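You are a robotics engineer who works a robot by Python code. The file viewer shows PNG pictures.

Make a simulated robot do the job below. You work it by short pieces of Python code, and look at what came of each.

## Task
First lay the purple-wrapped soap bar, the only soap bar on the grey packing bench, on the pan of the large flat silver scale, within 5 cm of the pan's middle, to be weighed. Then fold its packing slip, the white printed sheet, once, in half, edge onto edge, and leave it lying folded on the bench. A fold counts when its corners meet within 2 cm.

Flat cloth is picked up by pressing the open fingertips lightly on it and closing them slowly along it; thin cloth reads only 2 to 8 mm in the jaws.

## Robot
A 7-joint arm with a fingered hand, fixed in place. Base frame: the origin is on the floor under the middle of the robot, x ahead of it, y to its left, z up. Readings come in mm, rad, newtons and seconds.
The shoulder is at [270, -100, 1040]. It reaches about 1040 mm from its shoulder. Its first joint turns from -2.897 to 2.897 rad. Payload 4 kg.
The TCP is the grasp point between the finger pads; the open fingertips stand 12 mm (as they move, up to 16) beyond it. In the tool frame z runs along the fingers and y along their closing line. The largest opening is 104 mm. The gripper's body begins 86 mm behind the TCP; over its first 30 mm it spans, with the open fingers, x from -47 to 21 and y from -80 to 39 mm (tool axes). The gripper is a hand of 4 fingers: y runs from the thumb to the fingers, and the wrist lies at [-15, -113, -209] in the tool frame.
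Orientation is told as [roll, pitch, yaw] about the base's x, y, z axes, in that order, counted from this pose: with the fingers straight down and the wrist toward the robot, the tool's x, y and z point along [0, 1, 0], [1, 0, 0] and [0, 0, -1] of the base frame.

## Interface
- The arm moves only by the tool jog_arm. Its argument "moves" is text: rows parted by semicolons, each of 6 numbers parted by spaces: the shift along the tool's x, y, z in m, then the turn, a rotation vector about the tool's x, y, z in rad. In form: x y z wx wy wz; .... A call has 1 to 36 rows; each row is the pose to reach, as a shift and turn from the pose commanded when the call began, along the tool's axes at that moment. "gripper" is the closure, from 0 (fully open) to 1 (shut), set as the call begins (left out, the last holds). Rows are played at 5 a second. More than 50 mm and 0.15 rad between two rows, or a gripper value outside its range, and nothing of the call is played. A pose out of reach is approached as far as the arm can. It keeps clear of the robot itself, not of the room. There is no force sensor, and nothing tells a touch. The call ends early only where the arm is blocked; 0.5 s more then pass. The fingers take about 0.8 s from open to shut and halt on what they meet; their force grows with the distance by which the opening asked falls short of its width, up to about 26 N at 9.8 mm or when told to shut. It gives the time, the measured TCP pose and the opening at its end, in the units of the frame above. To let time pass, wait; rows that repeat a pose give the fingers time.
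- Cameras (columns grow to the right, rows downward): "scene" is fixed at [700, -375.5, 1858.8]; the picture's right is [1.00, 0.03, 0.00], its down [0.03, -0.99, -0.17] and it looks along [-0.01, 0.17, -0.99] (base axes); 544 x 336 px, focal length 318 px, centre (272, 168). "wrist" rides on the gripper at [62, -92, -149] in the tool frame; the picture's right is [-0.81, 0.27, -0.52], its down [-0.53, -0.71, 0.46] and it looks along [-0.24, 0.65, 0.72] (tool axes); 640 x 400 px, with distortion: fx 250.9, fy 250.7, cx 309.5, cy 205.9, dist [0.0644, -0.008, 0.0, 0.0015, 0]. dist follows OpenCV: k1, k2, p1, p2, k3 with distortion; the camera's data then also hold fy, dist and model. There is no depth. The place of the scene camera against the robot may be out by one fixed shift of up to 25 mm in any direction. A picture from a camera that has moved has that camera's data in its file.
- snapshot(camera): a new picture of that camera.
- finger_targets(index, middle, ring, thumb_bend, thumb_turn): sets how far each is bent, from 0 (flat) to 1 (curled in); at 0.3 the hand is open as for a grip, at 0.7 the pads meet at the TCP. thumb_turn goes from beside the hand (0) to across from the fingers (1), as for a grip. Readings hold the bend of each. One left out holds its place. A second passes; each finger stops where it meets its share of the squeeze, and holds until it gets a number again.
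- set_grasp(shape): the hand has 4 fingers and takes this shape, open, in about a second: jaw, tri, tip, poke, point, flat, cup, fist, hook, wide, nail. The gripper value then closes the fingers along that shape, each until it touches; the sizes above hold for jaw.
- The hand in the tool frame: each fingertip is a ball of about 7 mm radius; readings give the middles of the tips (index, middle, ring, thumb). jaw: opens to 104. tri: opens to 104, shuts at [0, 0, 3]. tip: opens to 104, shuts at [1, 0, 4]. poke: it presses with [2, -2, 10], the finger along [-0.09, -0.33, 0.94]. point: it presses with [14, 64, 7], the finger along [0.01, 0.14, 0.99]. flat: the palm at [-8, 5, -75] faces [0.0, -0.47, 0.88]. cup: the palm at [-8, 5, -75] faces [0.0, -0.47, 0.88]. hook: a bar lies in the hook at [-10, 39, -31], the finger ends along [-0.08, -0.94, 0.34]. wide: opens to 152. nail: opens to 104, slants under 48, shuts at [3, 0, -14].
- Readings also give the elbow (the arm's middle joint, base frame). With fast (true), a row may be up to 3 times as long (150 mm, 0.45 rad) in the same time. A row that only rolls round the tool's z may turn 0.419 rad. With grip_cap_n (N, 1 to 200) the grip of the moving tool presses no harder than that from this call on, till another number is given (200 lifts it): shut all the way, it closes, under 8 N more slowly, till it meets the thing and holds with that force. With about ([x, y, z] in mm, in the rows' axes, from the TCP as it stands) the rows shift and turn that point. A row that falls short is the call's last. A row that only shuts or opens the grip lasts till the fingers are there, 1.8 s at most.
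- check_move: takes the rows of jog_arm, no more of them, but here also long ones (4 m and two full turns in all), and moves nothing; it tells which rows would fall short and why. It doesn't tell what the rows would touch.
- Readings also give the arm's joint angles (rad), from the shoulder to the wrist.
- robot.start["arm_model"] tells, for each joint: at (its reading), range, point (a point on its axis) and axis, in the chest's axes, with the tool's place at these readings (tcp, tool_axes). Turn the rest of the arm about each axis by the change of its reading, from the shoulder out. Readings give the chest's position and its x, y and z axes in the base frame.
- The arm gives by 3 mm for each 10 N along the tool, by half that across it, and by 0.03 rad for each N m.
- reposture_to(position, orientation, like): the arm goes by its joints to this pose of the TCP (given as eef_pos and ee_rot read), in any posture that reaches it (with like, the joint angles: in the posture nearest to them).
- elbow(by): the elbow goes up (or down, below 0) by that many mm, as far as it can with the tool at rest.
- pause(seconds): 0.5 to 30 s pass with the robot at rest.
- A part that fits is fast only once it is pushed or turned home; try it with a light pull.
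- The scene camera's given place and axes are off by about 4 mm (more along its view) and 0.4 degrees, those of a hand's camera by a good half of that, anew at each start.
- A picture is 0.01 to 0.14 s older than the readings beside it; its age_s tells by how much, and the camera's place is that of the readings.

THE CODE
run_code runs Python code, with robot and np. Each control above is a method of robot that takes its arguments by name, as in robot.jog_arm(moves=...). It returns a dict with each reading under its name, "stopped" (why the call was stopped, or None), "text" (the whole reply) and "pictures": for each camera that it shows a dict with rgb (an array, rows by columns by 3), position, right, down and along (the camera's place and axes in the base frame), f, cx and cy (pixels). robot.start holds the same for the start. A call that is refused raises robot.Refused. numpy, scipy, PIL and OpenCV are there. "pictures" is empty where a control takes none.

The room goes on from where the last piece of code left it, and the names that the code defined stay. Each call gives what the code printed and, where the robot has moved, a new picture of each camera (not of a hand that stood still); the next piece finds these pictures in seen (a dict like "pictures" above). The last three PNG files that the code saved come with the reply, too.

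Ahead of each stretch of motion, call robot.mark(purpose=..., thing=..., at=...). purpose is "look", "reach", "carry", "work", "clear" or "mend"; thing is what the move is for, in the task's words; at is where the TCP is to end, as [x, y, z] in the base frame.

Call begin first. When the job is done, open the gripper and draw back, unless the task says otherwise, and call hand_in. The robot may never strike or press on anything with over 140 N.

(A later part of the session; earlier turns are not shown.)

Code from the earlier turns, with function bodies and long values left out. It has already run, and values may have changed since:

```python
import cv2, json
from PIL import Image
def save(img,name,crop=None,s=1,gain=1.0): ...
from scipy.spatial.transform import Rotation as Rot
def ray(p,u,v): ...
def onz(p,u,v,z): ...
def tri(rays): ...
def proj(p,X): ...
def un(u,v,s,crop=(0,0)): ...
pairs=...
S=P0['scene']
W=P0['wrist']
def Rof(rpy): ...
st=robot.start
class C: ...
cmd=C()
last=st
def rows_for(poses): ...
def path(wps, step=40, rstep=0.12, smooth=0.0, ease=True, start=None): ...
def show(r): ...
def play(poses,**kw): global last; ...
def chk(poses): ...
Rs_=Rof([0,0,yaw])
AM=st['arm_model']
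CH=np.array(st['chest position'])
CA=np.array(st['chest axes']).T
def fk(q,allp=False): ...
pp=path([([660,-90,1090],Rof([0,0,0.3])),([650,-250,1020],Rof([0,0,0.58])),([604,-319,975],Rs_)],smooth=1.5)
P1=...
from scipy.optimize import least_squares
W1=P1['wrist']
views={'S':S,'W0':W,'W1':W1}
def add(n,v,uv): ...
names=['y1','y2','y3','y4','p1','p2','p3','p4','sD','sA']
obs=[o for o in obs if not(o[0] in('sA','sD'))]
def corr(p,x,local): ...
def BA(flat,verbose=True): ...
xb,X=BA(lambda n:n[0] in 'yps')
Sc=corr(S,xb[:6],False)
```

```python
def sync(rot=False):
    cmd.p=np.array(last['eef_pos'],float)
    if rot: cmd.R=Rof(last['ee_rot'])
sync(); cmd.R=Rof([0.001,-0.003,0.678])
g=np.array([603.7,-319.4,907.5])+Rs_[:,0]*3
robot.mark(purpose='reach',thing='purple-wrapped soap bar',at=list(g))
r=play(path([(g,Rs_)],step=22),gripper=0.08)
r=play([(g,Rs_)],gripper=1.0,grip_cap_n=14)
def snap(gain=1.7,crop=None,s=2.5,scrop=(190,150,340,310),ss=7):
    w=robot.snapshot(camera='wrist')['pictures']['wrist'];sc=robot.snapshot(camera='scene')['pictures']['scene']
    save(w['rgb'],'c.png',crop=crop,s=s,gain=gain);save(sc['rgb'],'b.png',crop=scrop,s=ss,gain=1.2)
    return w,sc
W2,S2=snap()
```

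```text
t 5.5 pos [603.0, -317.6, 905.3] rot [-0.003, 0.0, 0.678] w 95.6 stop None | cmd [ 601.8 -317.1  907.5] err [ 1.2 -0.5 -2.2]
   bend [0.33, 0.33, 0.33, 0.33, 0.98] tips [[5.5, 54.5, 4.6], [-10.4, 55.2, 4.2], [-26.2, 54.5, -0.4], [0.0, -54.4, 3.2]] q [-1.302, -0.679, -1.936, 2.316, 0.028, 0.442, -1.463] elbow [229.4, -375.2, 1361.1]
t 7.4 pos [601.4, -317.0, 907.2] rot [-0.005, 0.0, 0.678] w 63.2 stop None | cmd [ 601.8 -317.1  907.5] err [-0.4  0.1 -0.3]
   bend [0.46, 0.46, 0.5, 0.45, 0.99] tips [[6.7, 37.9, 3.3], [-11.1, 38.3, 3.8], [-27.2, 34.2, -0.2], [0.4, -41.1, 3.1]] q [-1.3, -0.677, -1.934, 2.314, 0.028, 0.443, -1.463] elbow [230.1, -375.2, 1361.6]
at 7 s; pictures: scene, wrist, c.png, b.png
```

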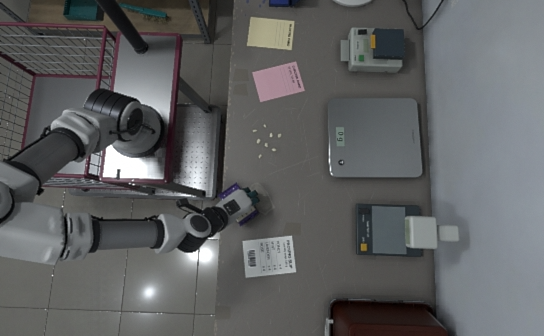

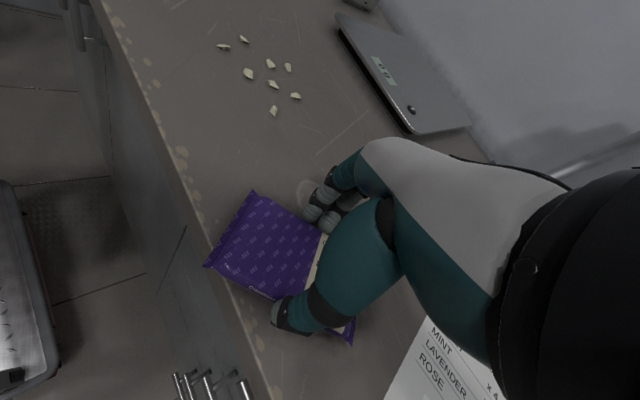

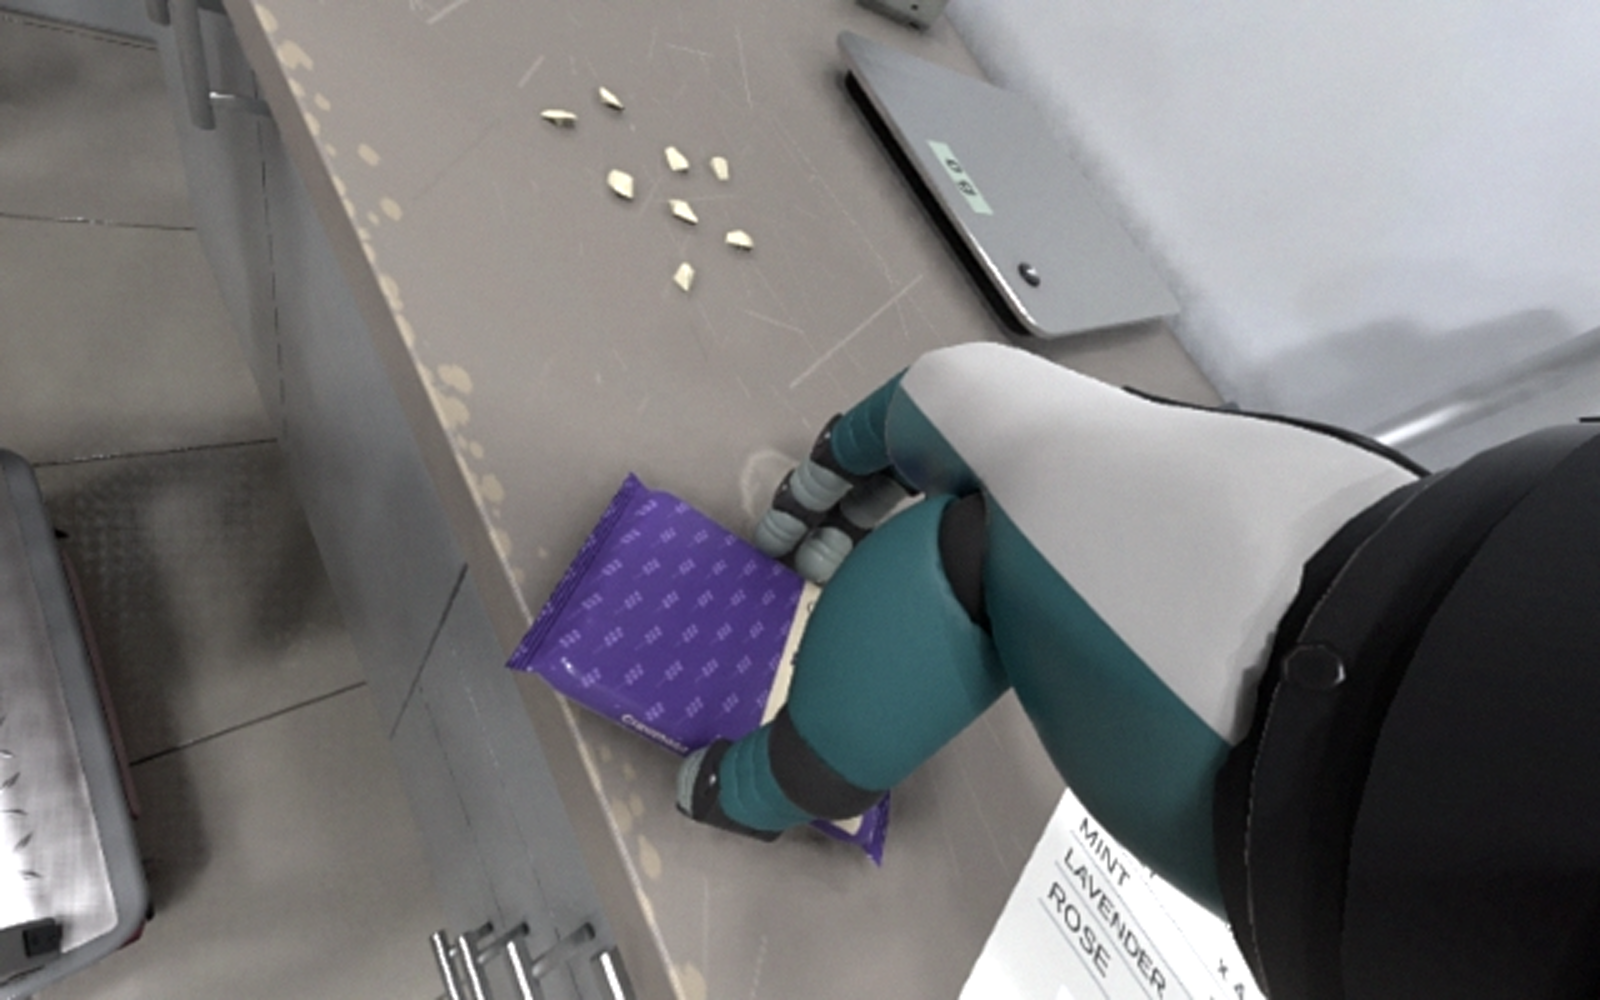

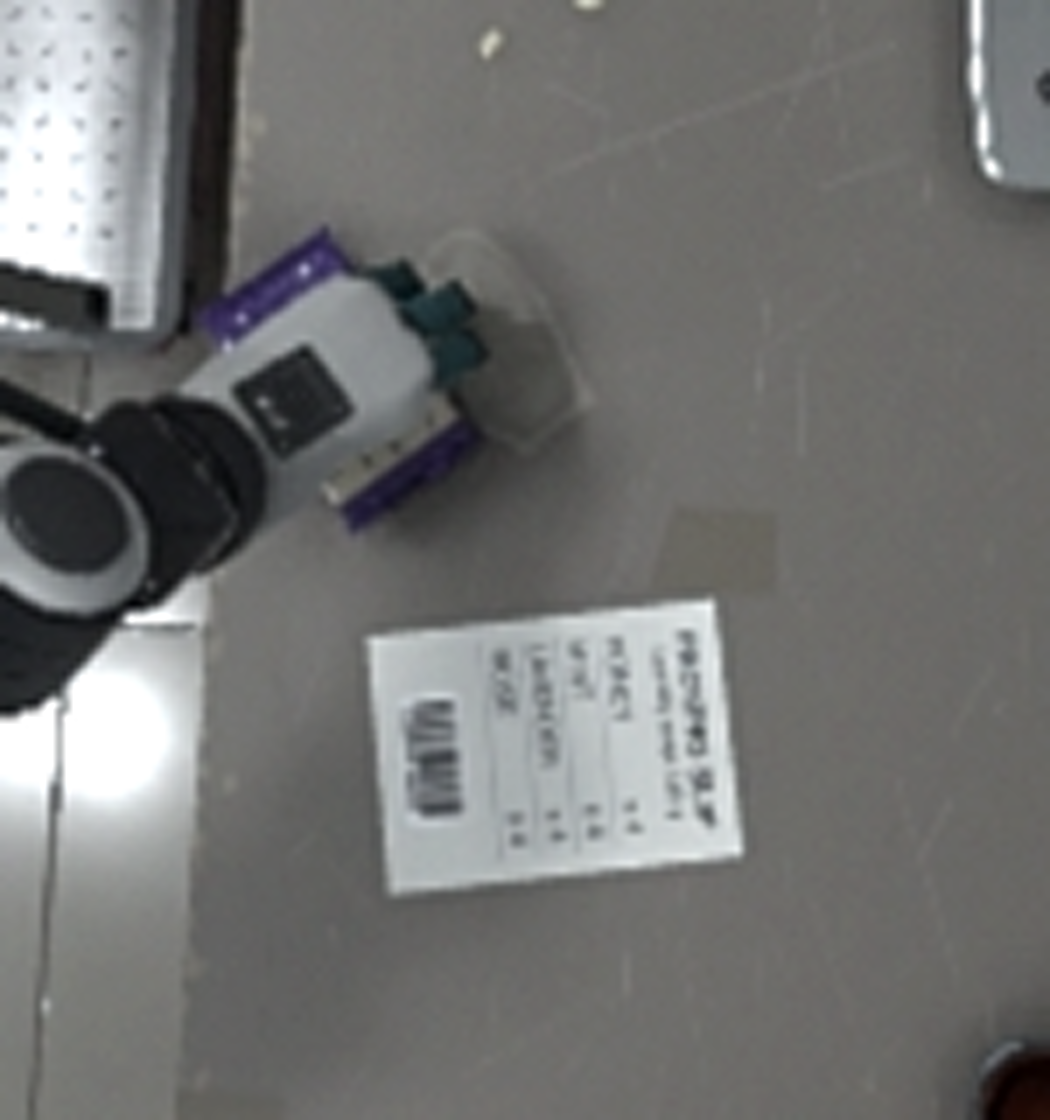

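```python
views['W2']=W2
for i,c in enumerate([(611,99),(559,118),(677,159),(720,167),(621,184),(683,211),(739,239),(684,277)]): add('c%d'%i,'W2',un(*c,2.5))
for n,c in [('d1',(927,140)),('d2',(945,143)),('d3',(993,214)),('d4',(974,213))]: add(n,'W2',un(*c,2.5))
xb,X=BA(lambda n:n[0] in 'yps')
def tipsw(r): return np.array(r['eef_pos'])+np.array(r['fingertips'])@Rof(r['ee_rot']).T
W2c=corr(W2,xb[6:12],True)
def overlay(p,pts,name,crop,s,gain=1.8,rad=None):
    a=np.clip(p['rgb'][crop[1]:crop[3],crop[0]:crop[2]].astype(float)*gain,0,255).astype(np.uint8)
    a=np.ascontiguousarray(cv2.resize(a,None,fx=s,fy=s,interpolation=cv2.INTER_CUBIC))
    for i,P in enumerate(pts):
        uv=(proj(p,P)[0]-crop[:2]+.5)*s-.5
        cv2.circle(a,tuple(int(k) for k in uv),3,(255,0,0),-1)
        if rad and i<4: cv2.circle(a,tuple(int(k) for k in uv),int(rad*p['f']/((P-p['position'])@p['along'])*s),(255,255,0),1)
    Image.fromarray(a).save(name)
print(tipsw(last))
overlay(W2c,list(tipsw(last))+[X[k] for k in('o1','o4','L1','L4','L3')],'c.png',(190,170,380,360),7,rad=7)
```

```text
cost 20.62490829727458 bench 888.2774747671361 +- 3.1053709452986715 scene [ 3.   5.  10.4] [-0.3  0.  -0.3] wrist [-0.7  1.9 -1.9] [-0.4 -0.   0. ]
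L1 [ 631.1 -305.6  901.3]
L2 [ 655.9 -335.   902.6]
L3 [ 605.7 -377.2  901.7]
L4 [ 580.2 -346.3  902.8]
c0 [669.8 -70.8 889.5]
c1 [637.5 -89.2 888.5]
c2 [ 690.2 -101.   889.2]
c3 [ 716.2 -101.5  889.2]
c4 [ 650.5 -122.6  889.4]
c5 [ 675.7 -134.4  890. ]
c6 [ 701.  -147.9  889.5]
c7 [ 657.8 -170.6  889. ]
d1 [891.3 -74.7 912.6]
d2 [916.5 -72.4 911.7]
d3 [ 919.1 -133.4  911.1]
d4 [ 893.6 -134.5  911. ]
o1 [ 591.8 -253.8  895.7]
o4 [ 538.  -297.4  896.3]
p1 [763.5 152.7 888.2]
p2 [794.3  52.7 888.3]
p3 [651.4   9.1 888.2]
p4 [619.7 109.5 888.3]
sA [ 615.6 -431.9  888.3]
sB [ 764.5 -411.1  888.4]
sC [ 780.4 -517.2  888.3]
sD [ 630.6 -538.4  888.2]
y1 [754.6 299.4 888.3]
y2 [747.5 194.2 888.2]
y3 [598.4 204.4 888.3]
y4 [604.9 308.7 888.3]
[[ 626.7 -288.   903.9]
 [ 638.2 -301.6  903.5]
 [ 645.1 -316.7  907.5]
 [ 569.1 -342.5  904.1]]
at 7 s; pictures: c.png
```

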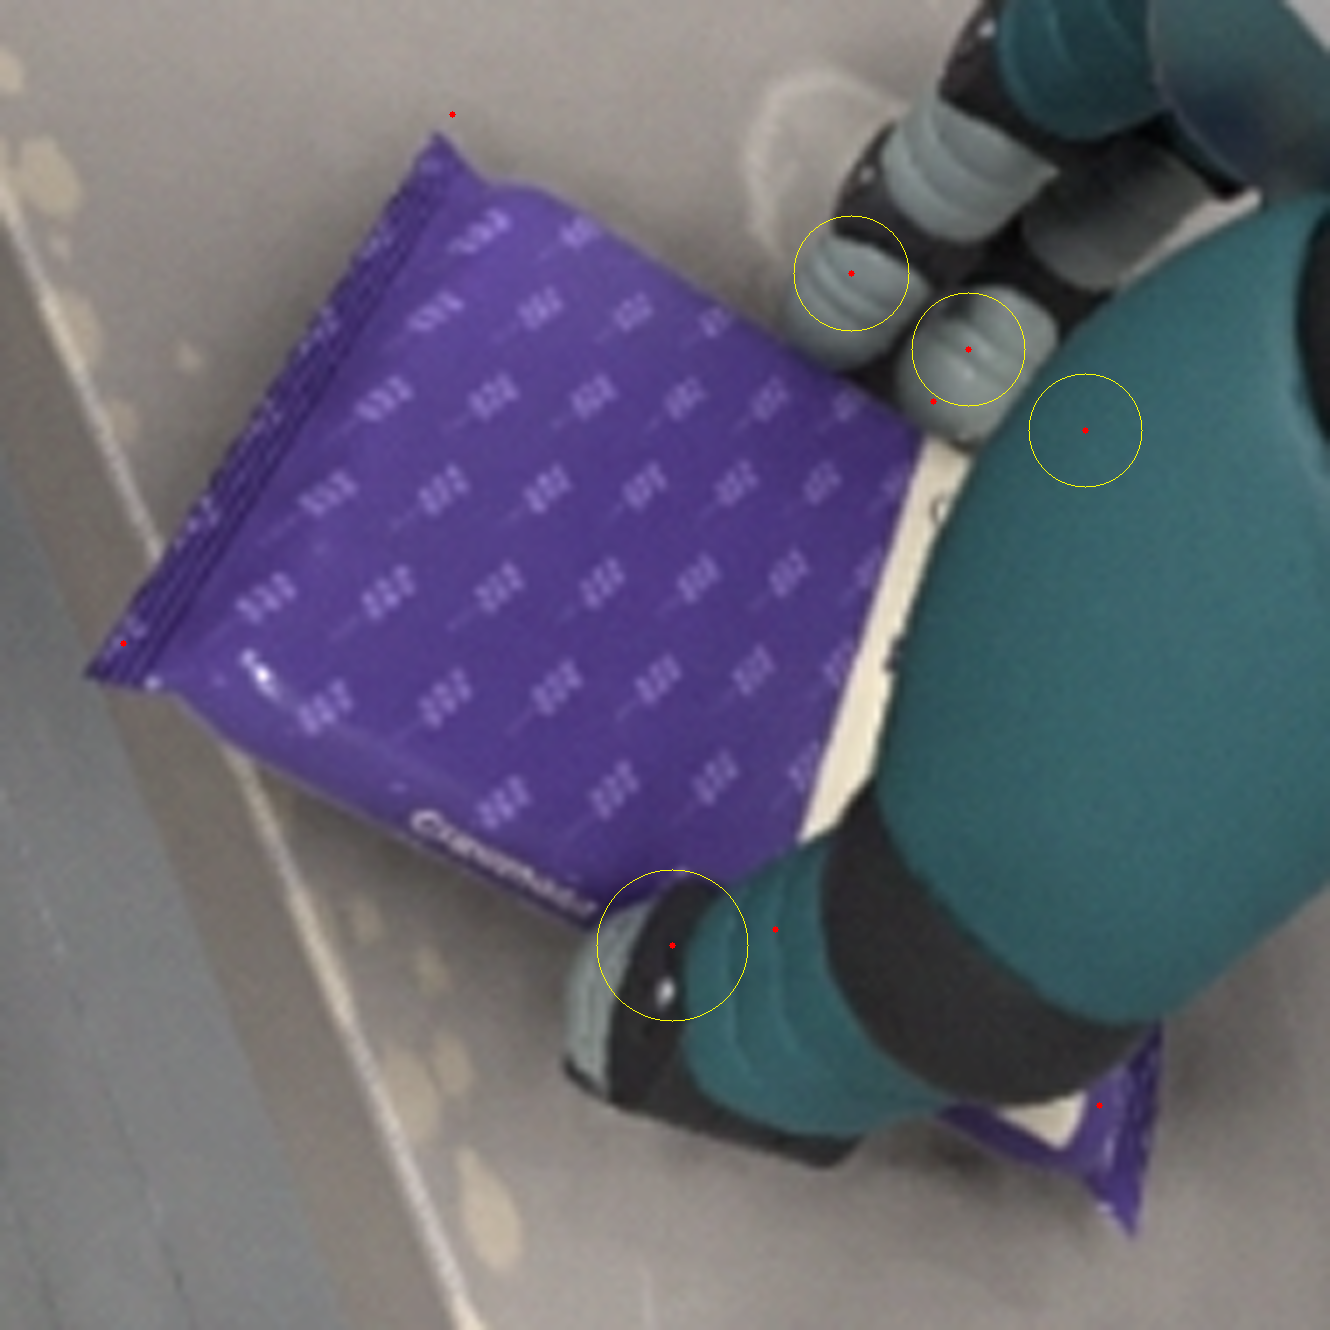

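```python
g2=g+[0,0,-4.5]
robot.mark(purpose='mend',thing='purple-wrapped soap bar',at=list(g2))
r=play([(g,Rs_),(g+[0,0,-2.5],Rs_),(g2,Rs_)],gripper=0.28)
r=play([(g2,Rs_)],gripper=1.0,grip_cap_n=14)
W3,S3=snap()
overlay(W3,list(tipsw(last)),'c.png',(190,170,380,360),7,rad=7)
```

```text
t 9.1 pos [600.5, -317.5, 902.0] rot [-0.005, 0.0, 0.678] w 75.0 stop None | cmd [ 601.8 -317.1  903. ] err [-1.3 -0.4 -1. ]
   bend [0.41, 0.41, 0.41, 0.41, 0.99] tips [[6.0, 43.8, 4.5], [-11.2, 43.5, 4.6], [-27.4, 45.4, -0.4], [0.1, -45.4, 3.5]] q [-1.311, -0.686, -1.948, 2.318, 0.021, 0.431, -1.464] elbow [231.7, -380.9, 1358.2]
t 10.4 pos [600.5, -317.5, 902.5] rot [-0.005, 0.0, 0.678] w 63.6 stop None | cmd [ 601.8 -317.1  903. ] err [-1.3 -0.4 -0.5]
   bend [0.46, 0.46, 0.47, 0.45, 0.99] tips [[6.3, 38.3, 4.0], [-11.0, 38.2, 4.1], [-27.7, 37.3, -0.1], [0.9, -40.3, 3.0]] q [-1.309, -0.686, -1.946, 2.318, 0.021, 0.433, -1.464] elbow [231.7, -380.9, 1358.2]
at 10 s; pictures: scene, wrist, b.png, c.png
```

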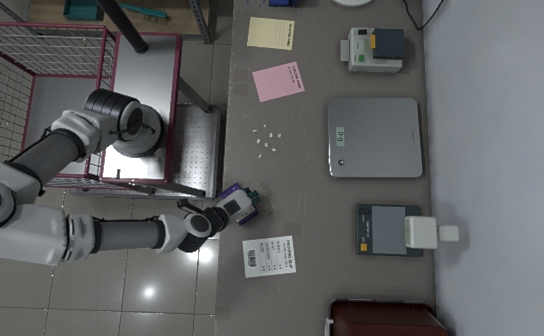

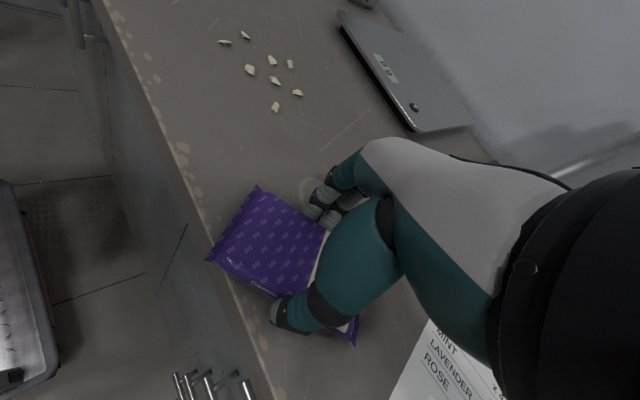

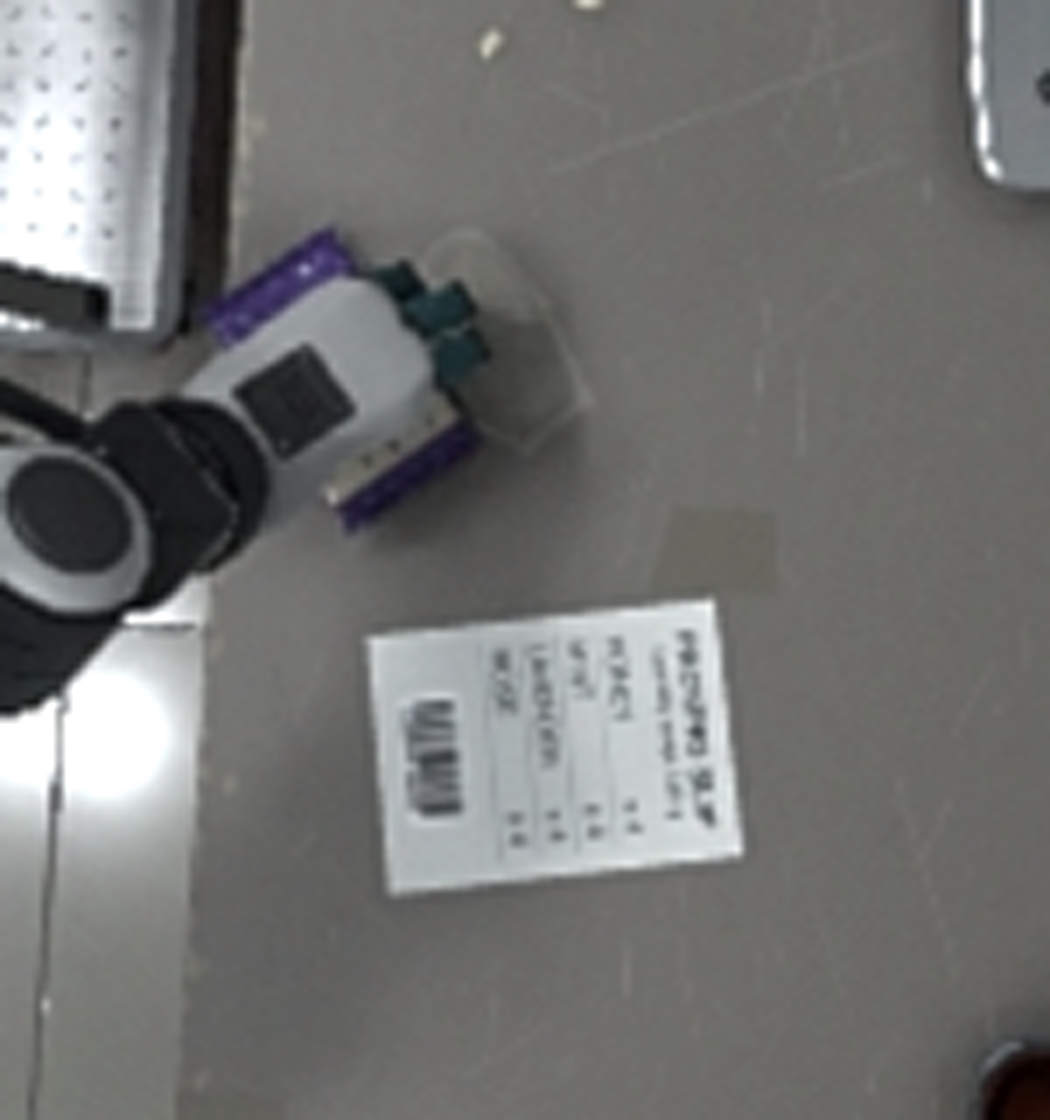

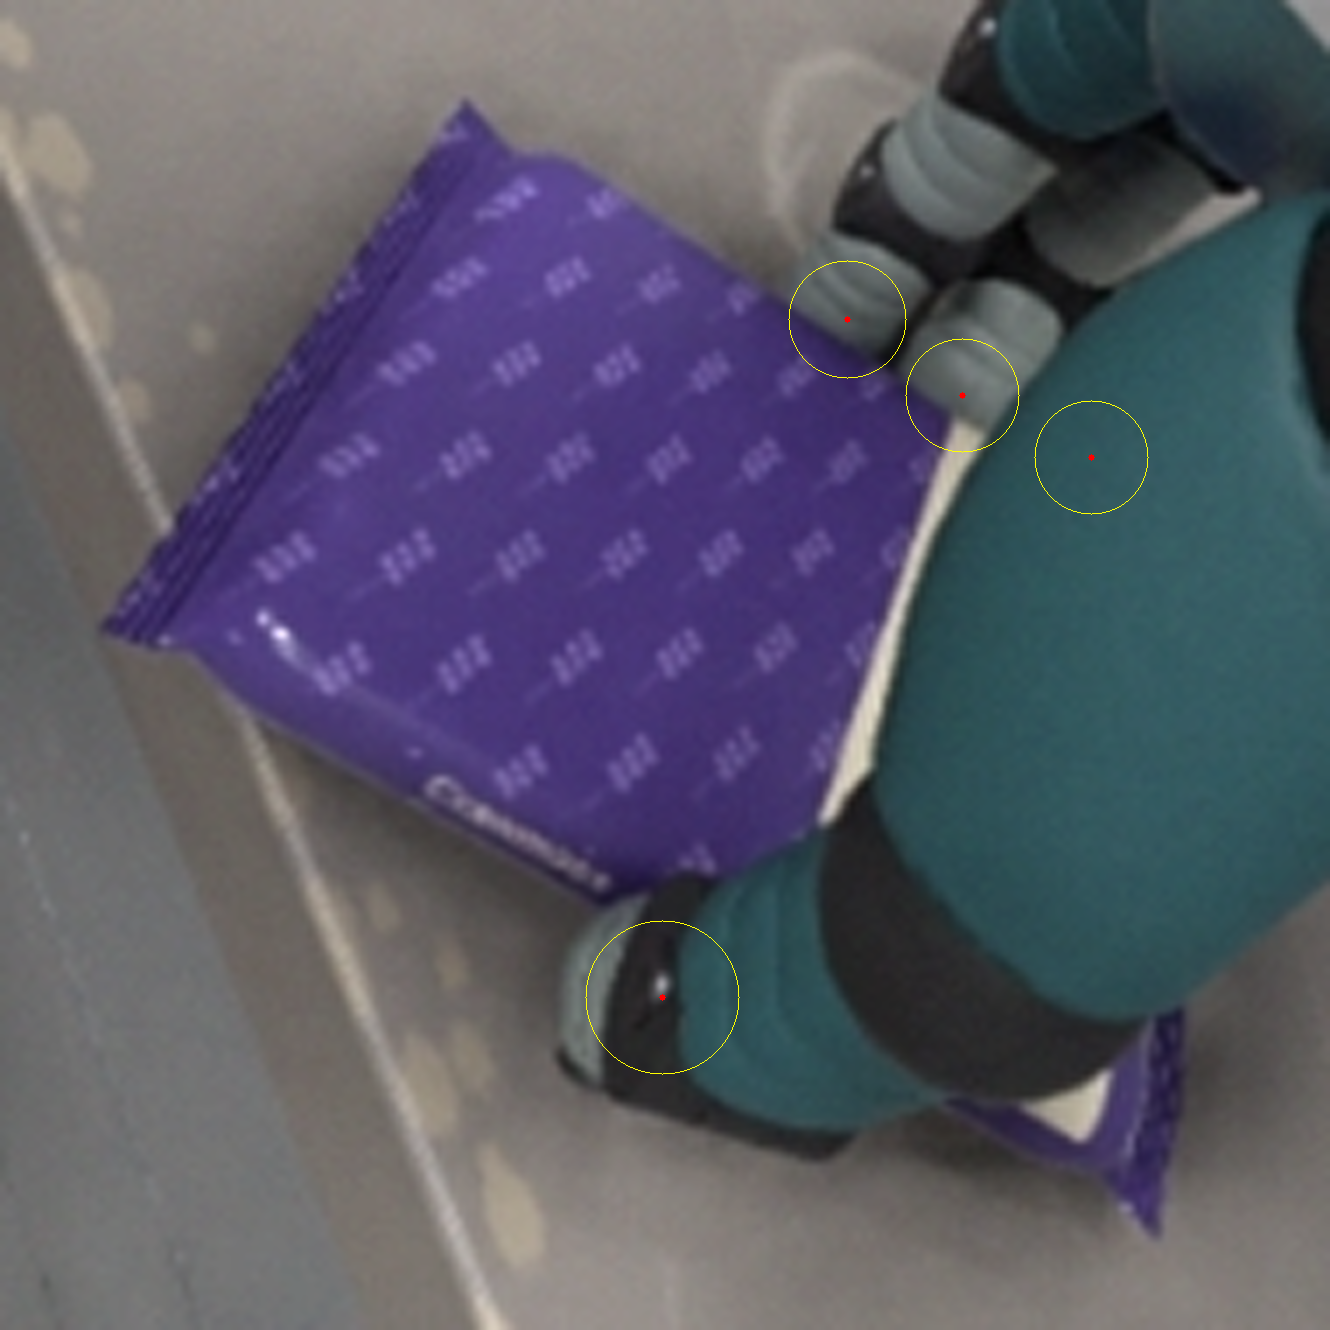

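```python
Rp=Rof([0,0,np.radians(8)])
tgt=np.array([1008,-102,952.])+Rp[:,0]*3
pp=path([(g2+[0,0,30],Rs_),(g2+[50,26,65],Rof([0,0,np.radians(36)])),(tgt+[-50,-26,16],Rof([0,0,np.radians(11)])),(tgt,Rp)],step=36,smooth=0.8)
pp=[(g2+[0,0,5],Rs_)]+pp
chk(pp)
robot.mark(purpose='carry',thing='purple-wrapped soap bar',at=[1008,-100,928])
r=play(pp)
W4,S4=snap(scrop=(300,70,450,210))
```

```text
every row is in reach
fingertips at the last pose, as now bent (base frame): [[1044.0, -87.0, 947.0], [1046.0, -104.0, 947.0], [1048.0, -121.0, 951.0], [967.0, -103.0, 948.0]]
t 14.2 pos [1006.7, -98.1, 949.6] rot [-0.004, 0.001, 0.14] w 0.1 stop None | cmd [1007.6  -99.   952. ] err [-0.9  0.9 -2.4]
   bend [0.7, 0.71, 0.71, 0.7, 1.0] tips [[5.9, 1.0, 4.9], [-11.4, 2.0, 2.9], [-27.4, 4.8, 0.0], [-1.7, -6.1, 2.9]] q [-2.73, -0.745, -2.562, 1.515, -0.696, 0.387, 0.339] elbow [565.5, -202.5, 1325.4]
at 14 s; pictures: scene, wrist, c.png, b.png
```

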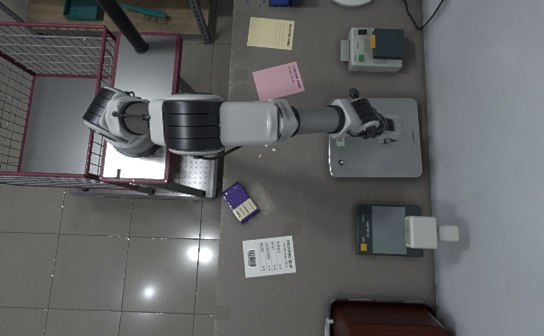

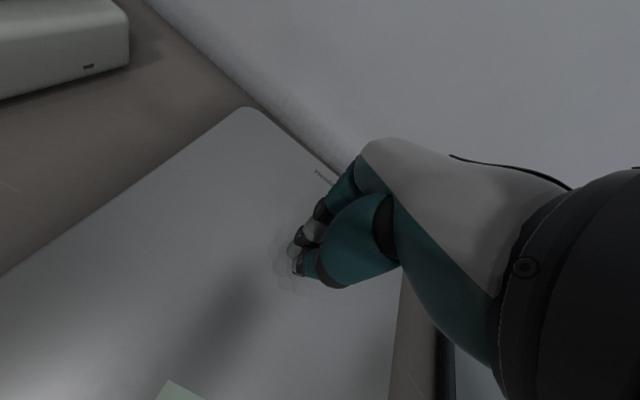

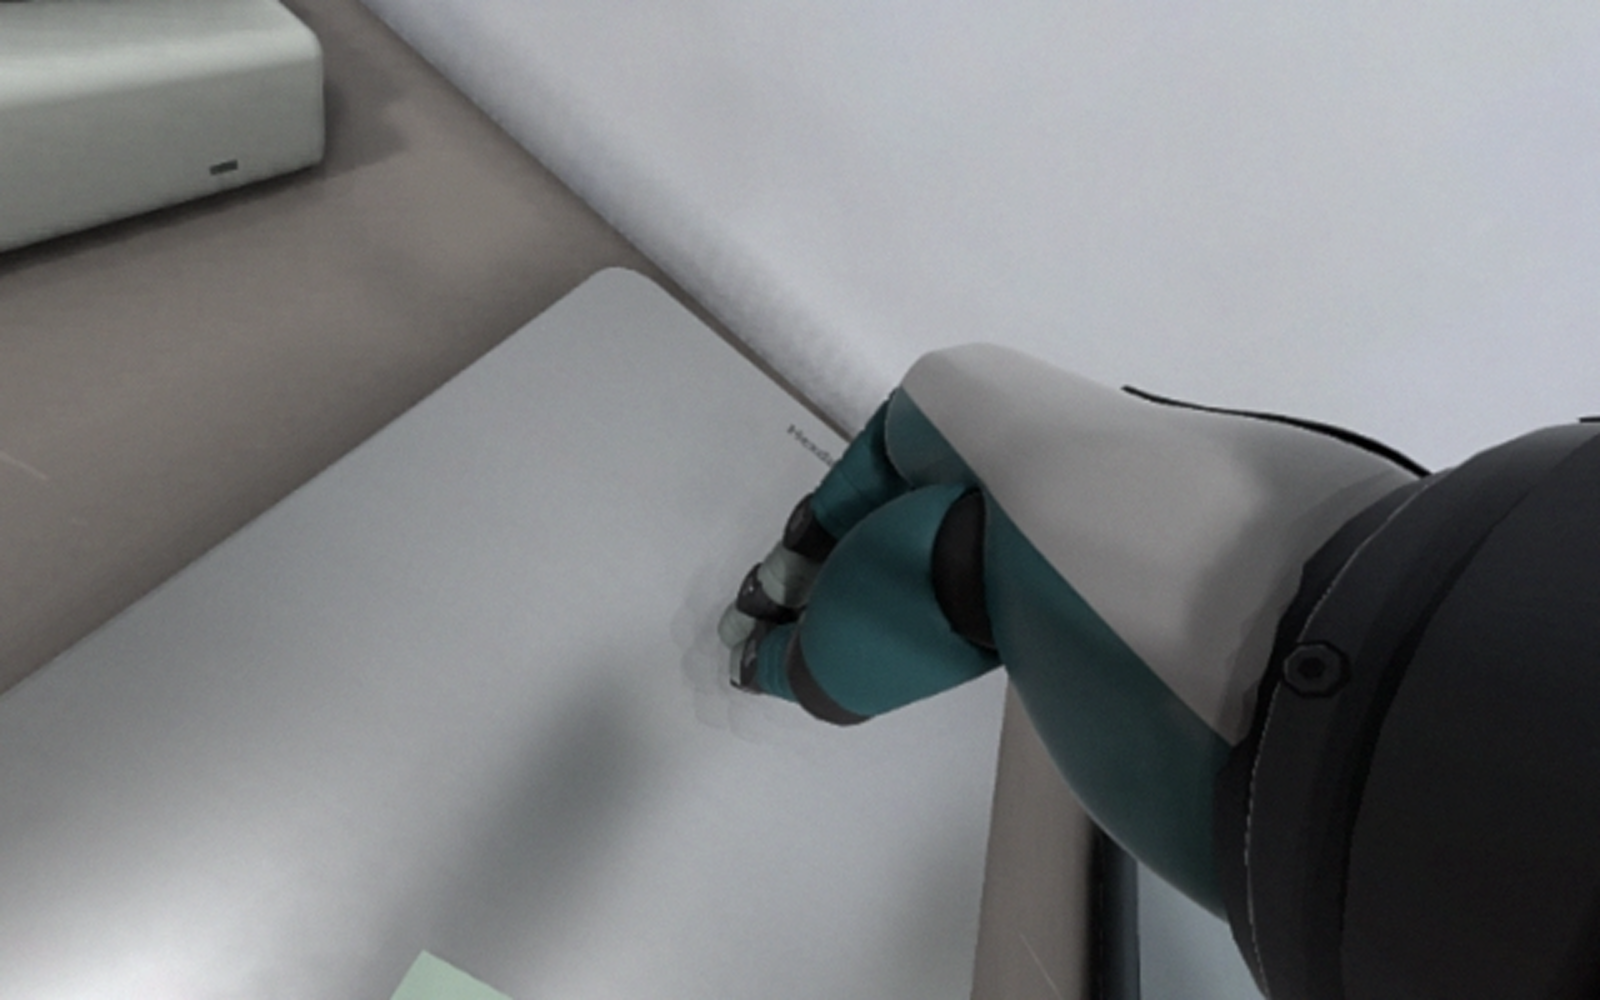

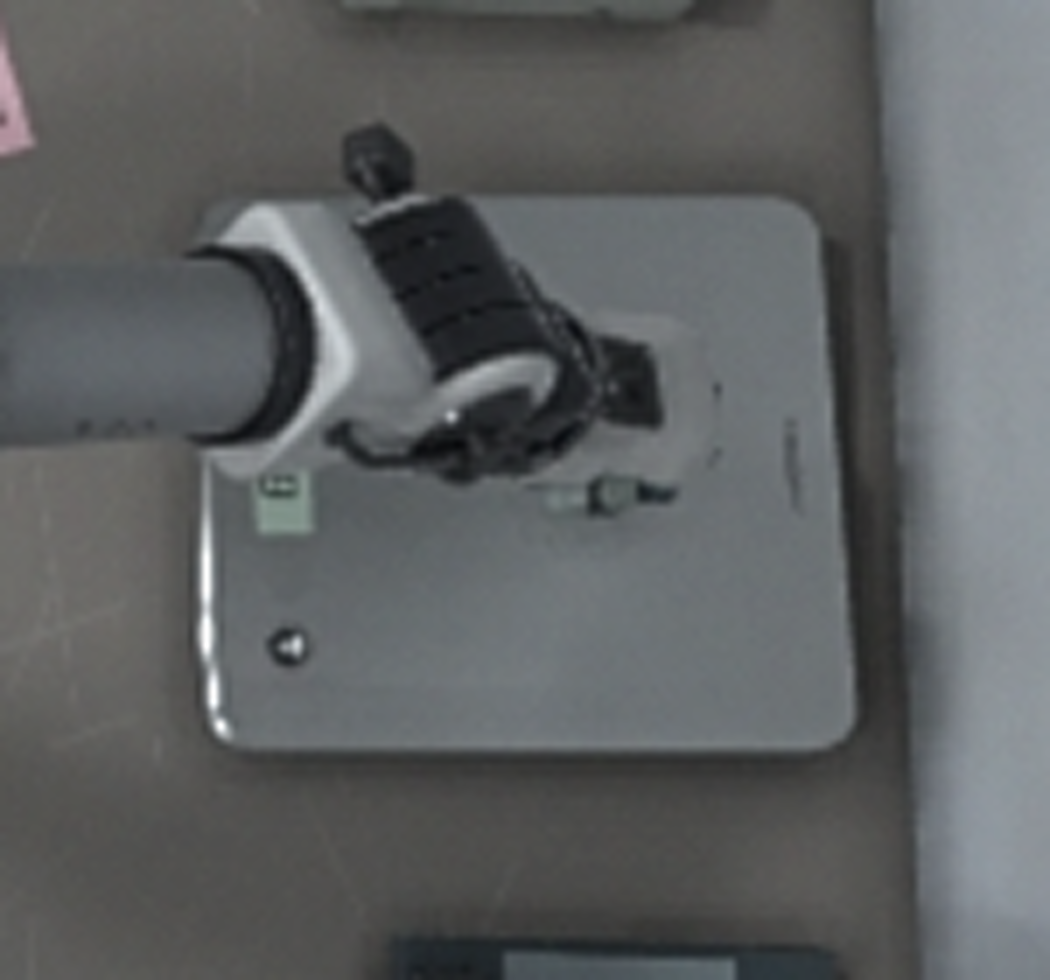

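```python
a=np.hstack([S['rgb'][170:240,210:285],S4['rgb'][170:240,210:285]])
save(a,'a.png',s=10,gain=1.3)
save(W2['rgb'],'b.png',crop=(200,0,480,150),s=5.5,gain=1.8)
save(W1['rgb'],'c.png',crop=(170,20,450,170),s=5.5,gain=1.8)
for nm,Wv in(('W0',W),('W1',W1),('W2',W2),('W3',W3),('W4',W4)): print(nm,Wv['position'],Wv['along'].tolist(),Wv['age_s'])
```

```text
W0 [ 436.1  141.1 1289.8] [0.6443, -0.2439, -0.7249] 0.037
W1 [ 492.5 -328.1 1127.8] [0.6573, 0.2169, -0.7217] 0.021
W2 [ 491.7 -326.3 1055.9] [0.6565, 0.2102, -0.7245] 0.022
W3 [ 490.9 -325.9 1052.4] [0.6555, 0.2132, -0.7245] 0.025
W4 [ 907.9  -49.  1100.1] [0.6725, -0.156, -0.7234] 0.023
at 14 s; pictures: a.png, b.png, c.png
```

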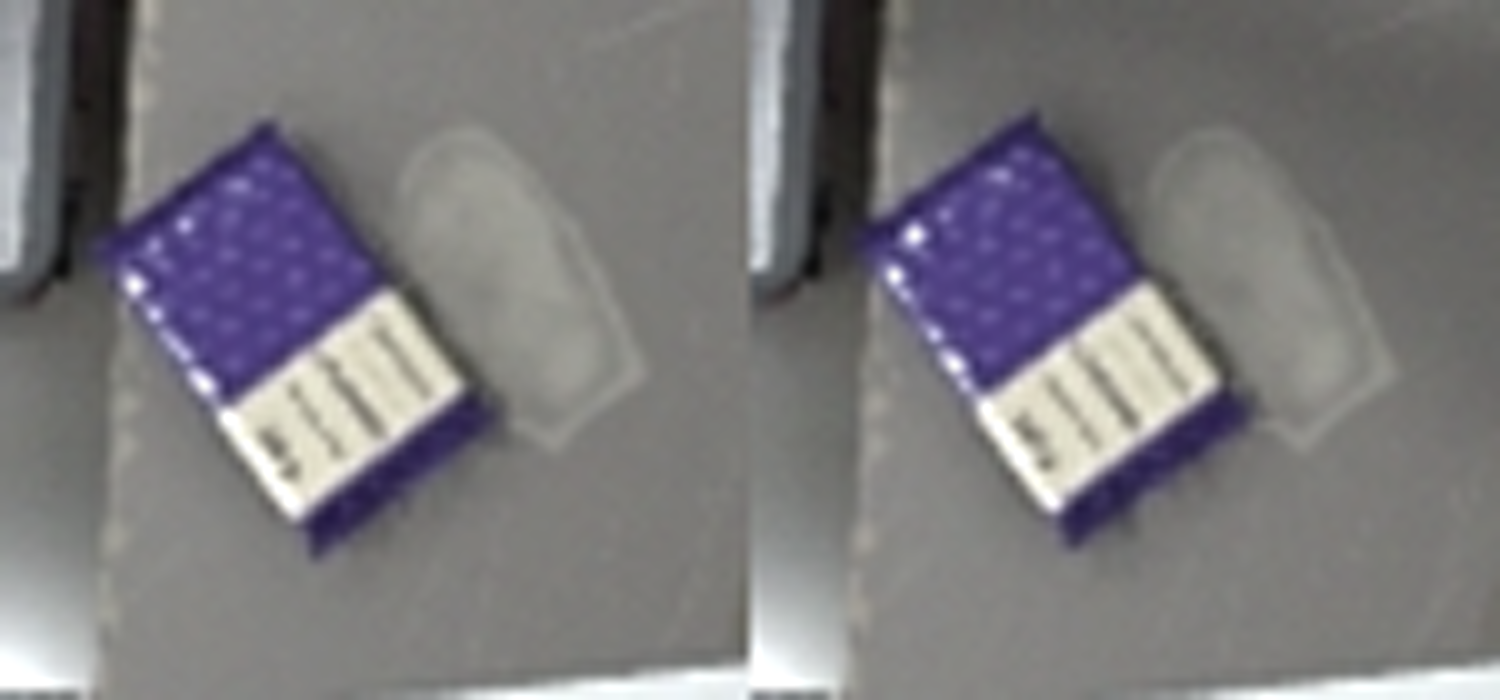

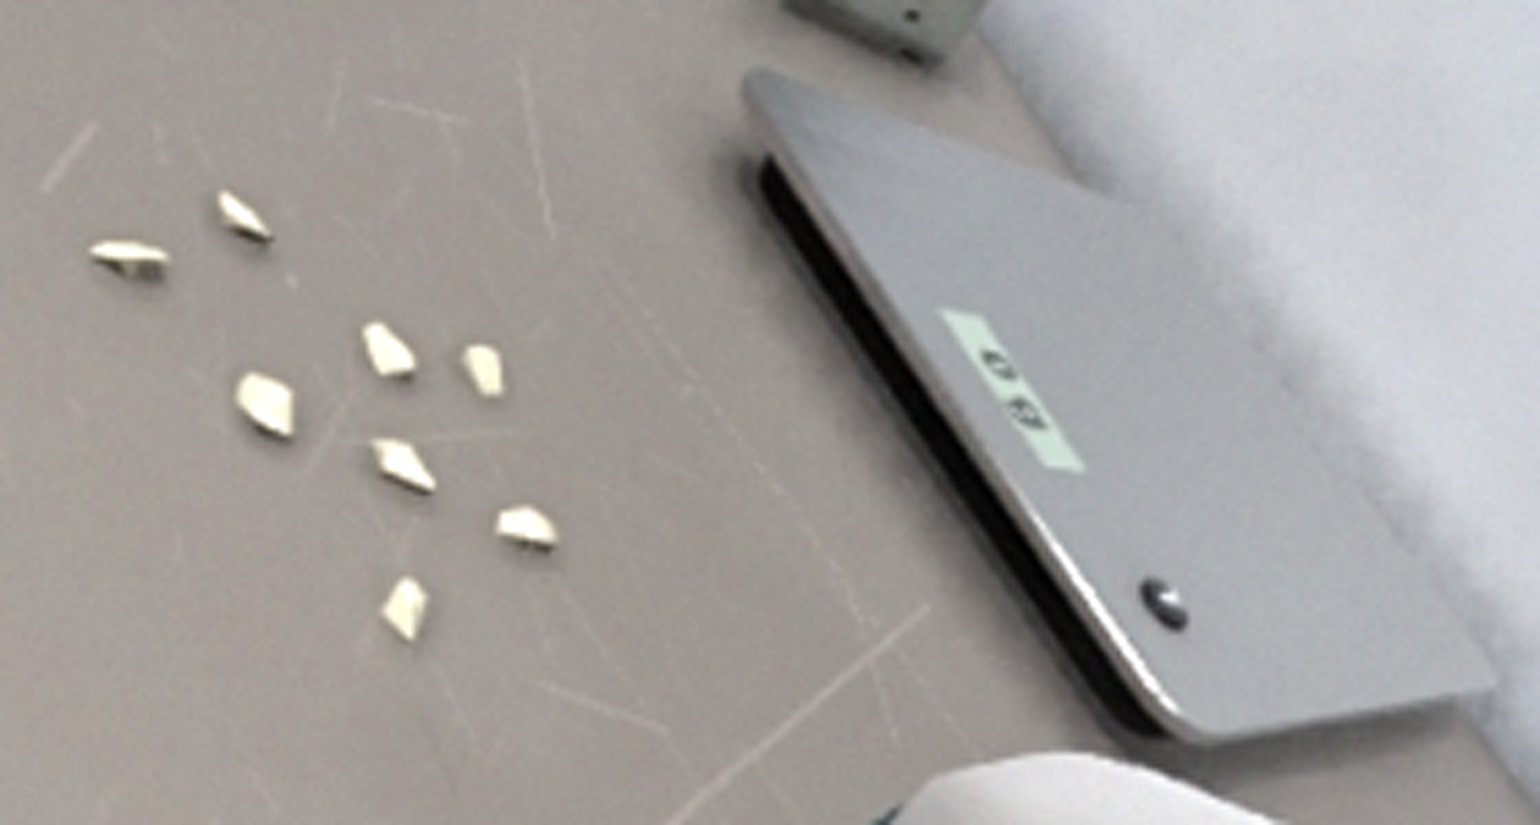

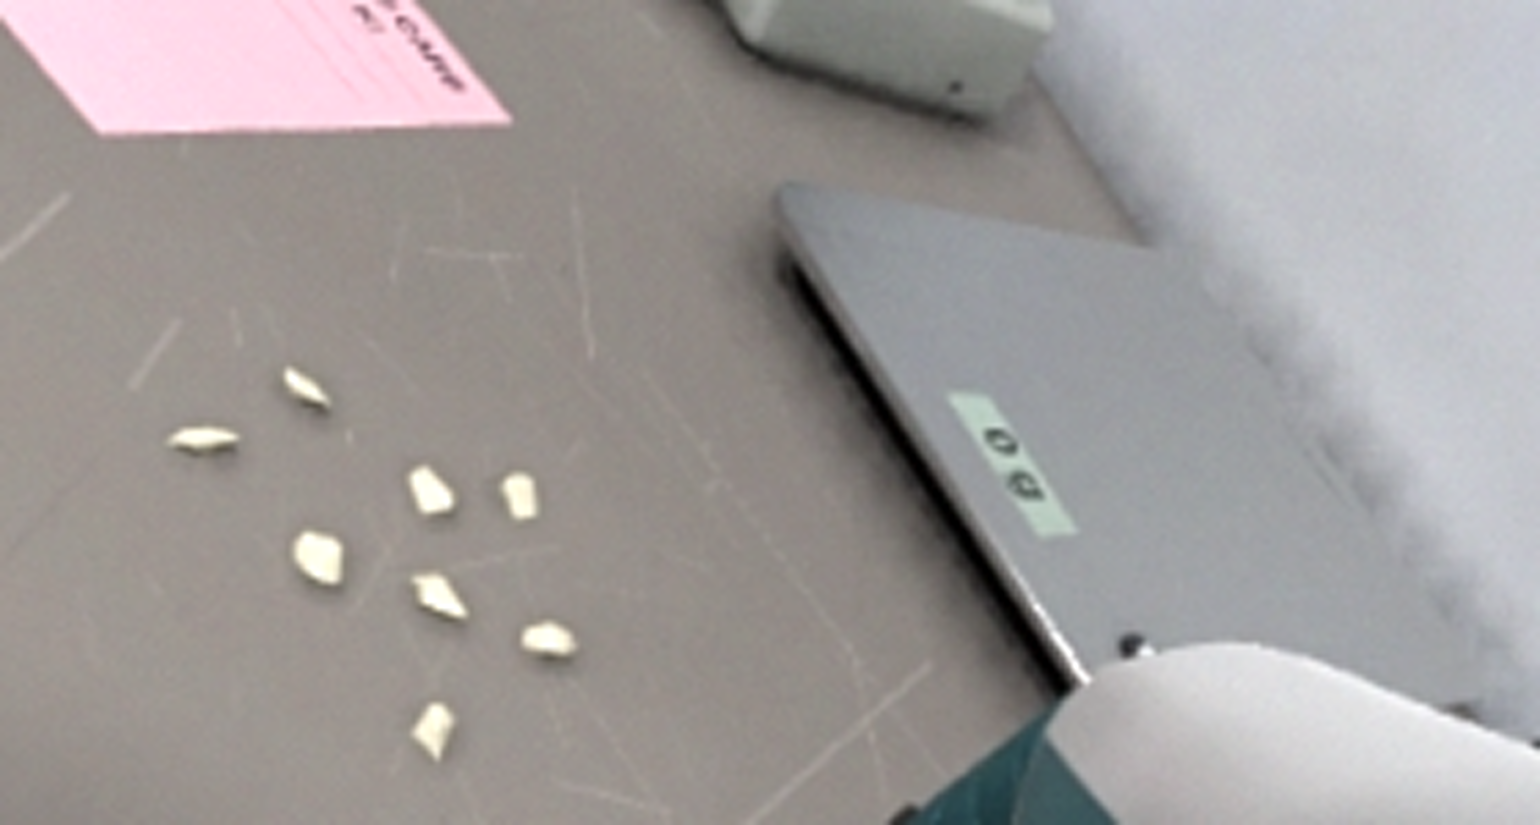

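```python
views['W4']=W4;views['W3']=W3
# sharper points
obs=[o for o in obs if not(o[0][0]=='d' and o[1] in('W1','W2'))]
for n,a,b in [('d1',(937,308),(946,392)),('d2',(981,314),(990,394)),('d3',(1085,470),(1079,533)),('d4',(1043,468),(1037,537))]:
    add(n,'W2',un(*a,5.5,(200,0)));add(n,'W1',un(*b,5.5,(170,20)))
for n,a,b in [('t1',(95,123),(179,321)),('t2',(42,190),(131,388)),('t3',(552,236),(592,357)),('t4',(928,606),(931,663)),('t5',(292,281),(350,436)),('t6',(370,98),(428,249))]:
    add(n,'W2',un(*a,5.5,(200,0)));add(n,'W1',un(*b,5.5,(170,20)))
add('d2','W4',un(423,950,2.5))
for n,a in [('m1',(466,100)),('m4',(101,628)),('m3',(1157,1238)),('M1',(952,415)),('M3',(1087,1141))]: add(n,'W3',un(*a,7,(190,170)))
for n,a in [('m1',(1033-750,112)),('m4',(853-750,238)),('m3',(1070-750,551)),('M1',(1147-750,279)),('M3',(1054-750,515))]: add(n,'S',un(*a,10,(210,170)))
def BA2(flat,bench_prior=None,verbose=True):
    nm=sorted({o[0] for o in obs});wv=[k for k in views if k[0]=='W']
    X0=[]
    for n in nm:
        rs=[ray(views[v],*uv) for m,v,uv in obs if m==n];X0.append(tri(rs)[0])
    nv=6*len(wv)
    def cams(x):
        V={}
        for k,v in views.items():
            V[k]=corr(v,x[:6],False) if k[0]=='S' else corr(v,x[6:12]+x[13+6*wv.index(k):19+6*wv.index(k)],True)
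        return V
    def res(x):
        V=cams(x);X=dict(zip(nm,x[13+nv:].reshape(-1,3)));r=[]
        for n,v,uv in obs: r+=list((proj(V[v],X[n])[0]-uv)/(0.35 if v[0]=='S' else 0.6))
        r+=list(x[:3]/14)+list(x[3:6]/0.005)+list(x[6:9]/1.5)+list(x[9:12]/0.003)
        r+=list((x[13:13+nv].reshape(-1,6)/[.6,.6,.6,.002,.002,.002]).ravel())
        r+=[(X[n][2]-x[12])/0.5 for n in nm if flat(n)]
        for q in(['y1','y2','y3','y4'],['p1','p2','p3','p4'],['sB','sC','sD','sA']):
            for i in range(4): r.append((np.linalg.norm(X[q[i]]-X[q[(i+1)%4]])-[105,148][i%2])/1.5)
        if bench_prior: r.append((x[12]-bench_prior)/0.5)
        return np.array(r)
    s=least_squares(res,np.r_[np.zeros(12),890,np.zeros(nv),np.ravel(X0)],loss='soft_l1',x_scale='jac')
    X=dict(zip(nm,s.x[13+nv:].reshape(-1,3)));cov=np.linalg.inv(s.jac.T@s.jac)
    print('cost',s.cost,'bench',s.x[12],'+-',cov[12,12]**.5,'scene',s.x[:3],np.degrees(s.x[3:6]),'wrist',s.x[6:9],np.degrees(s.x[9:12]))
    if verbose:
        for n in nm: print(n,X[n])
    return s.x,X,cams(s.x)
xb,X,V=BA2(lambda n:n[0] in 'ypst')
# in tool frame, W3
p3=np.array([600.5,-317.5,902.5]);R3=Rof([-0.005,0,0.678])
for n,a,y in [('M1',(952,415),31.3),('M3',(1087,1141),-32),('m1',(466,100),33),('m4',(101,628),-35)]:
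    o,d=ray(W3,*un(*a,7,(190,170)));o=R3.T@(o-p3);d=R3.T@d
    print(n,[ (o+d*(z-o[2])/d[2]) for z in (-3,0,3,6,9,12)])
```

```text
cost 27.446249333432206 bench 891.1105228558671 +- 2.8098864180344463 scene [3.8 2.1 3.5] [-0.   0.1 -0.2] wrist [2.2 0.1 1.1] [-0.2  0.   0.1]
L1 [ 633.5 -305.   904.1]
L2 [ 658.  -333.9  905.4]
L3 [ 608.2 -375.6  904.4]
L4 [ 583.1 -345.1  905.6]
M1 [ 634.3 -304.3  901.4]
M3 [ 608.9 -375.8  895.6]
c0 [671.8 -72.8 893.8]
c1 [639.9 -90.9 892.9]
c2 [ 692.  -102.7  893.4]
c3 [ 717.6 -103.1  893.4]
c4 [ 652.7 -124.   893.7]
c5 [ 677.5 -135.6  894.2]
c6 [ 702.4 -149.   893.6]
c7 [ 659.7 -171.4  893.1]
d1 [890.9 -75.9 915.9]
d2 [915.4 -74.3 916.3]
d3 [ 918.3 -134.3  915.2]
d4 [ 893.1 -135.8  915.1]
m1 [ 596.2 -250.6  896.9]
m3 [ 613.9 -388.   892.1]
m4 [ 542.6 -291.   889.1]
o1 [ 594.9 -253.6  898.3]
o4 [ 541.6 -296.7  899.1]
p1 [765.2 150.2 891.1]
p2 [796.1  50.2 891.2]
p3 [654.4   7.3 891. ]
p4 [622.9 107.5 891.1]
sA [ 618.1 -429.8  891.1]
sB [ 765.  -409.4  891.2]
sC [ 780.3 -513.9  891.2]
sD [ 632.7 -534.8  891.1]
t1 [649.9 -52.2 891.2]
t2 [630.5 -74.8 891.1]
t3 [772.8 -47.4 891.1]
t4 [ 840.5 -163.6  891.1]
t5 [678.6 -84.3 891.1]
t6 [734.3 -14.  891.1]
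y1 [756.7 296.1 891.1]
y2 [749.5 191.4 891. ]
y3 [601.6 201.6 891.1]
y4 [608.5 305.7 891.2]
M1 [array([-7.1, 28.9, -3. ]), array([-8.5, 31.4,  0. ]), array([-9.9, 33.8,  3. ]), array([-11.3,  36.2,   6. ]), array([-12.7,  38.7,   9. ]), array([-14.1,  41.1,  12. ])]
M3 [array([-41.7, -35.9,  -3. ]), array([-43.8, -34.8,   0. ]), array([-45.9, -33.7,   3. ]), array([-48. , -32.6,   6. ]), array([-50.1, -31.5,   9. ]), array([-52.2, -30.3,  12. ])]
m1 [array([57.3, 29.5, -3. ]), array([57.2, 31.9,  0. ]), array([57.1, 34.4,  3. ]), array([57. , 36.8,  6. ]), array([56.9, 39.3,  9. ]), array([56.8, 41.7, 12. ])]
m4 [array([ 59.3, -36.6,  -3. ]), array([ 59.2, -35.5,   0. ]), array([ 59.2, -34.4,   3. ]), array([ 59.1, -33.3,   6. ]), array([ 59.1, -32.2,   9. ]), array([ 59. , -31.1,  12. ])]
at 14 s; pictures: none, as the robot has not moved
```

```python
Sc=V['S']
cs=[onz(Sc,*un(*a,10,(210,170)),898) for a in [(283,112),(506,410),(320,551),(103,238)]]
cs=np.array(cs);sc=cs.mean(0);u=(cs[0]+cs[1]-cs[2]-cs[3]);lg=(cs[0]+cs[3]-cs[1]-cs[2])
print(cs,sc,np.degrees(np.arctan2(u[1],u[0])),np.degrees(np.arctan2(lg[1],lg[0]))-90)
robot.mark(purpose='mend',thing='purple-wrapped soap bar',at=[sc[0],sc[1],900])
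r=robot.set_grasp(shape='tri');last=r;show(r)
sync()
Rs_=Rof([0,0,np.radians(38.5)])
h=np.array([sc[0],sc[1],925.])
pp=path([(cmd.p+[-60,-32,14],Rof([0,0,np.radians(12)])),(h+[45,24,38],Rof([0,0,np.radians(36)])),(h+[0,0,16],Rs_),(h,Rs_)],step=42,smooth=0.8)
r=play(pp,gripper=0.1)
W5,S5=snap()
overlay(W5,list(tipsw(last)),'c.png',(190,170,380,380),6,rad=7)
```

```text
[[ 596.8 -252.3  898. ]
 [ 668.5 -340.1  898. ]
 [ 614.8 -383.7  898. ]
 [ 544.3 -292.7  898. ]] [ 606.1 -317.2  898. ] 38.333630488651 38.50981219840378
t 15.4 pos [1006.5, -98.2, 949.6] rot [-0.005, -0.002, 0.138] w 96.5 stop None | cmd [1007.6  -99.   952. ] err [-1.1  0.8 -2.4]
   bend [0.33, 0.31, 0.93, 0.36, 0.98] tips [[9.5, 53.4, 5.5], [-9.2, 57.5, 3.7], [-25.4, -9.3, -52.6], [0.6, -57.5, 2.0]] q [-2.731, -0.744, -2.566, 1.517, -0.696, 0.384, 0.34] elbow [562.5, -207.8, 1327.3]
t 18.6 pos [606.7, -319.6, 926.6] rot [-0.002, 0.0, 0.673] w 92.5 stop None | cmd [ 606.1 -317.2  925. ] err [ 0.6 -2.4  1.6]
   bend [0.34, 0.34, 0.95, 0.35, 0.98] tips [[9.0, 53.8, 3.9], [-8.3, 53.3, 3.8], [-24.9, -6.8, -56.6], [-0.3, -55.1, 2.6]] q [-1.187, -1.093, -1.56, 2.293, -0.831, 0.691, -0.606] elbow [165.7, -460.1, 1238.6]
at 19 s; pictures: scene, wrist, b.png, c.png
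```

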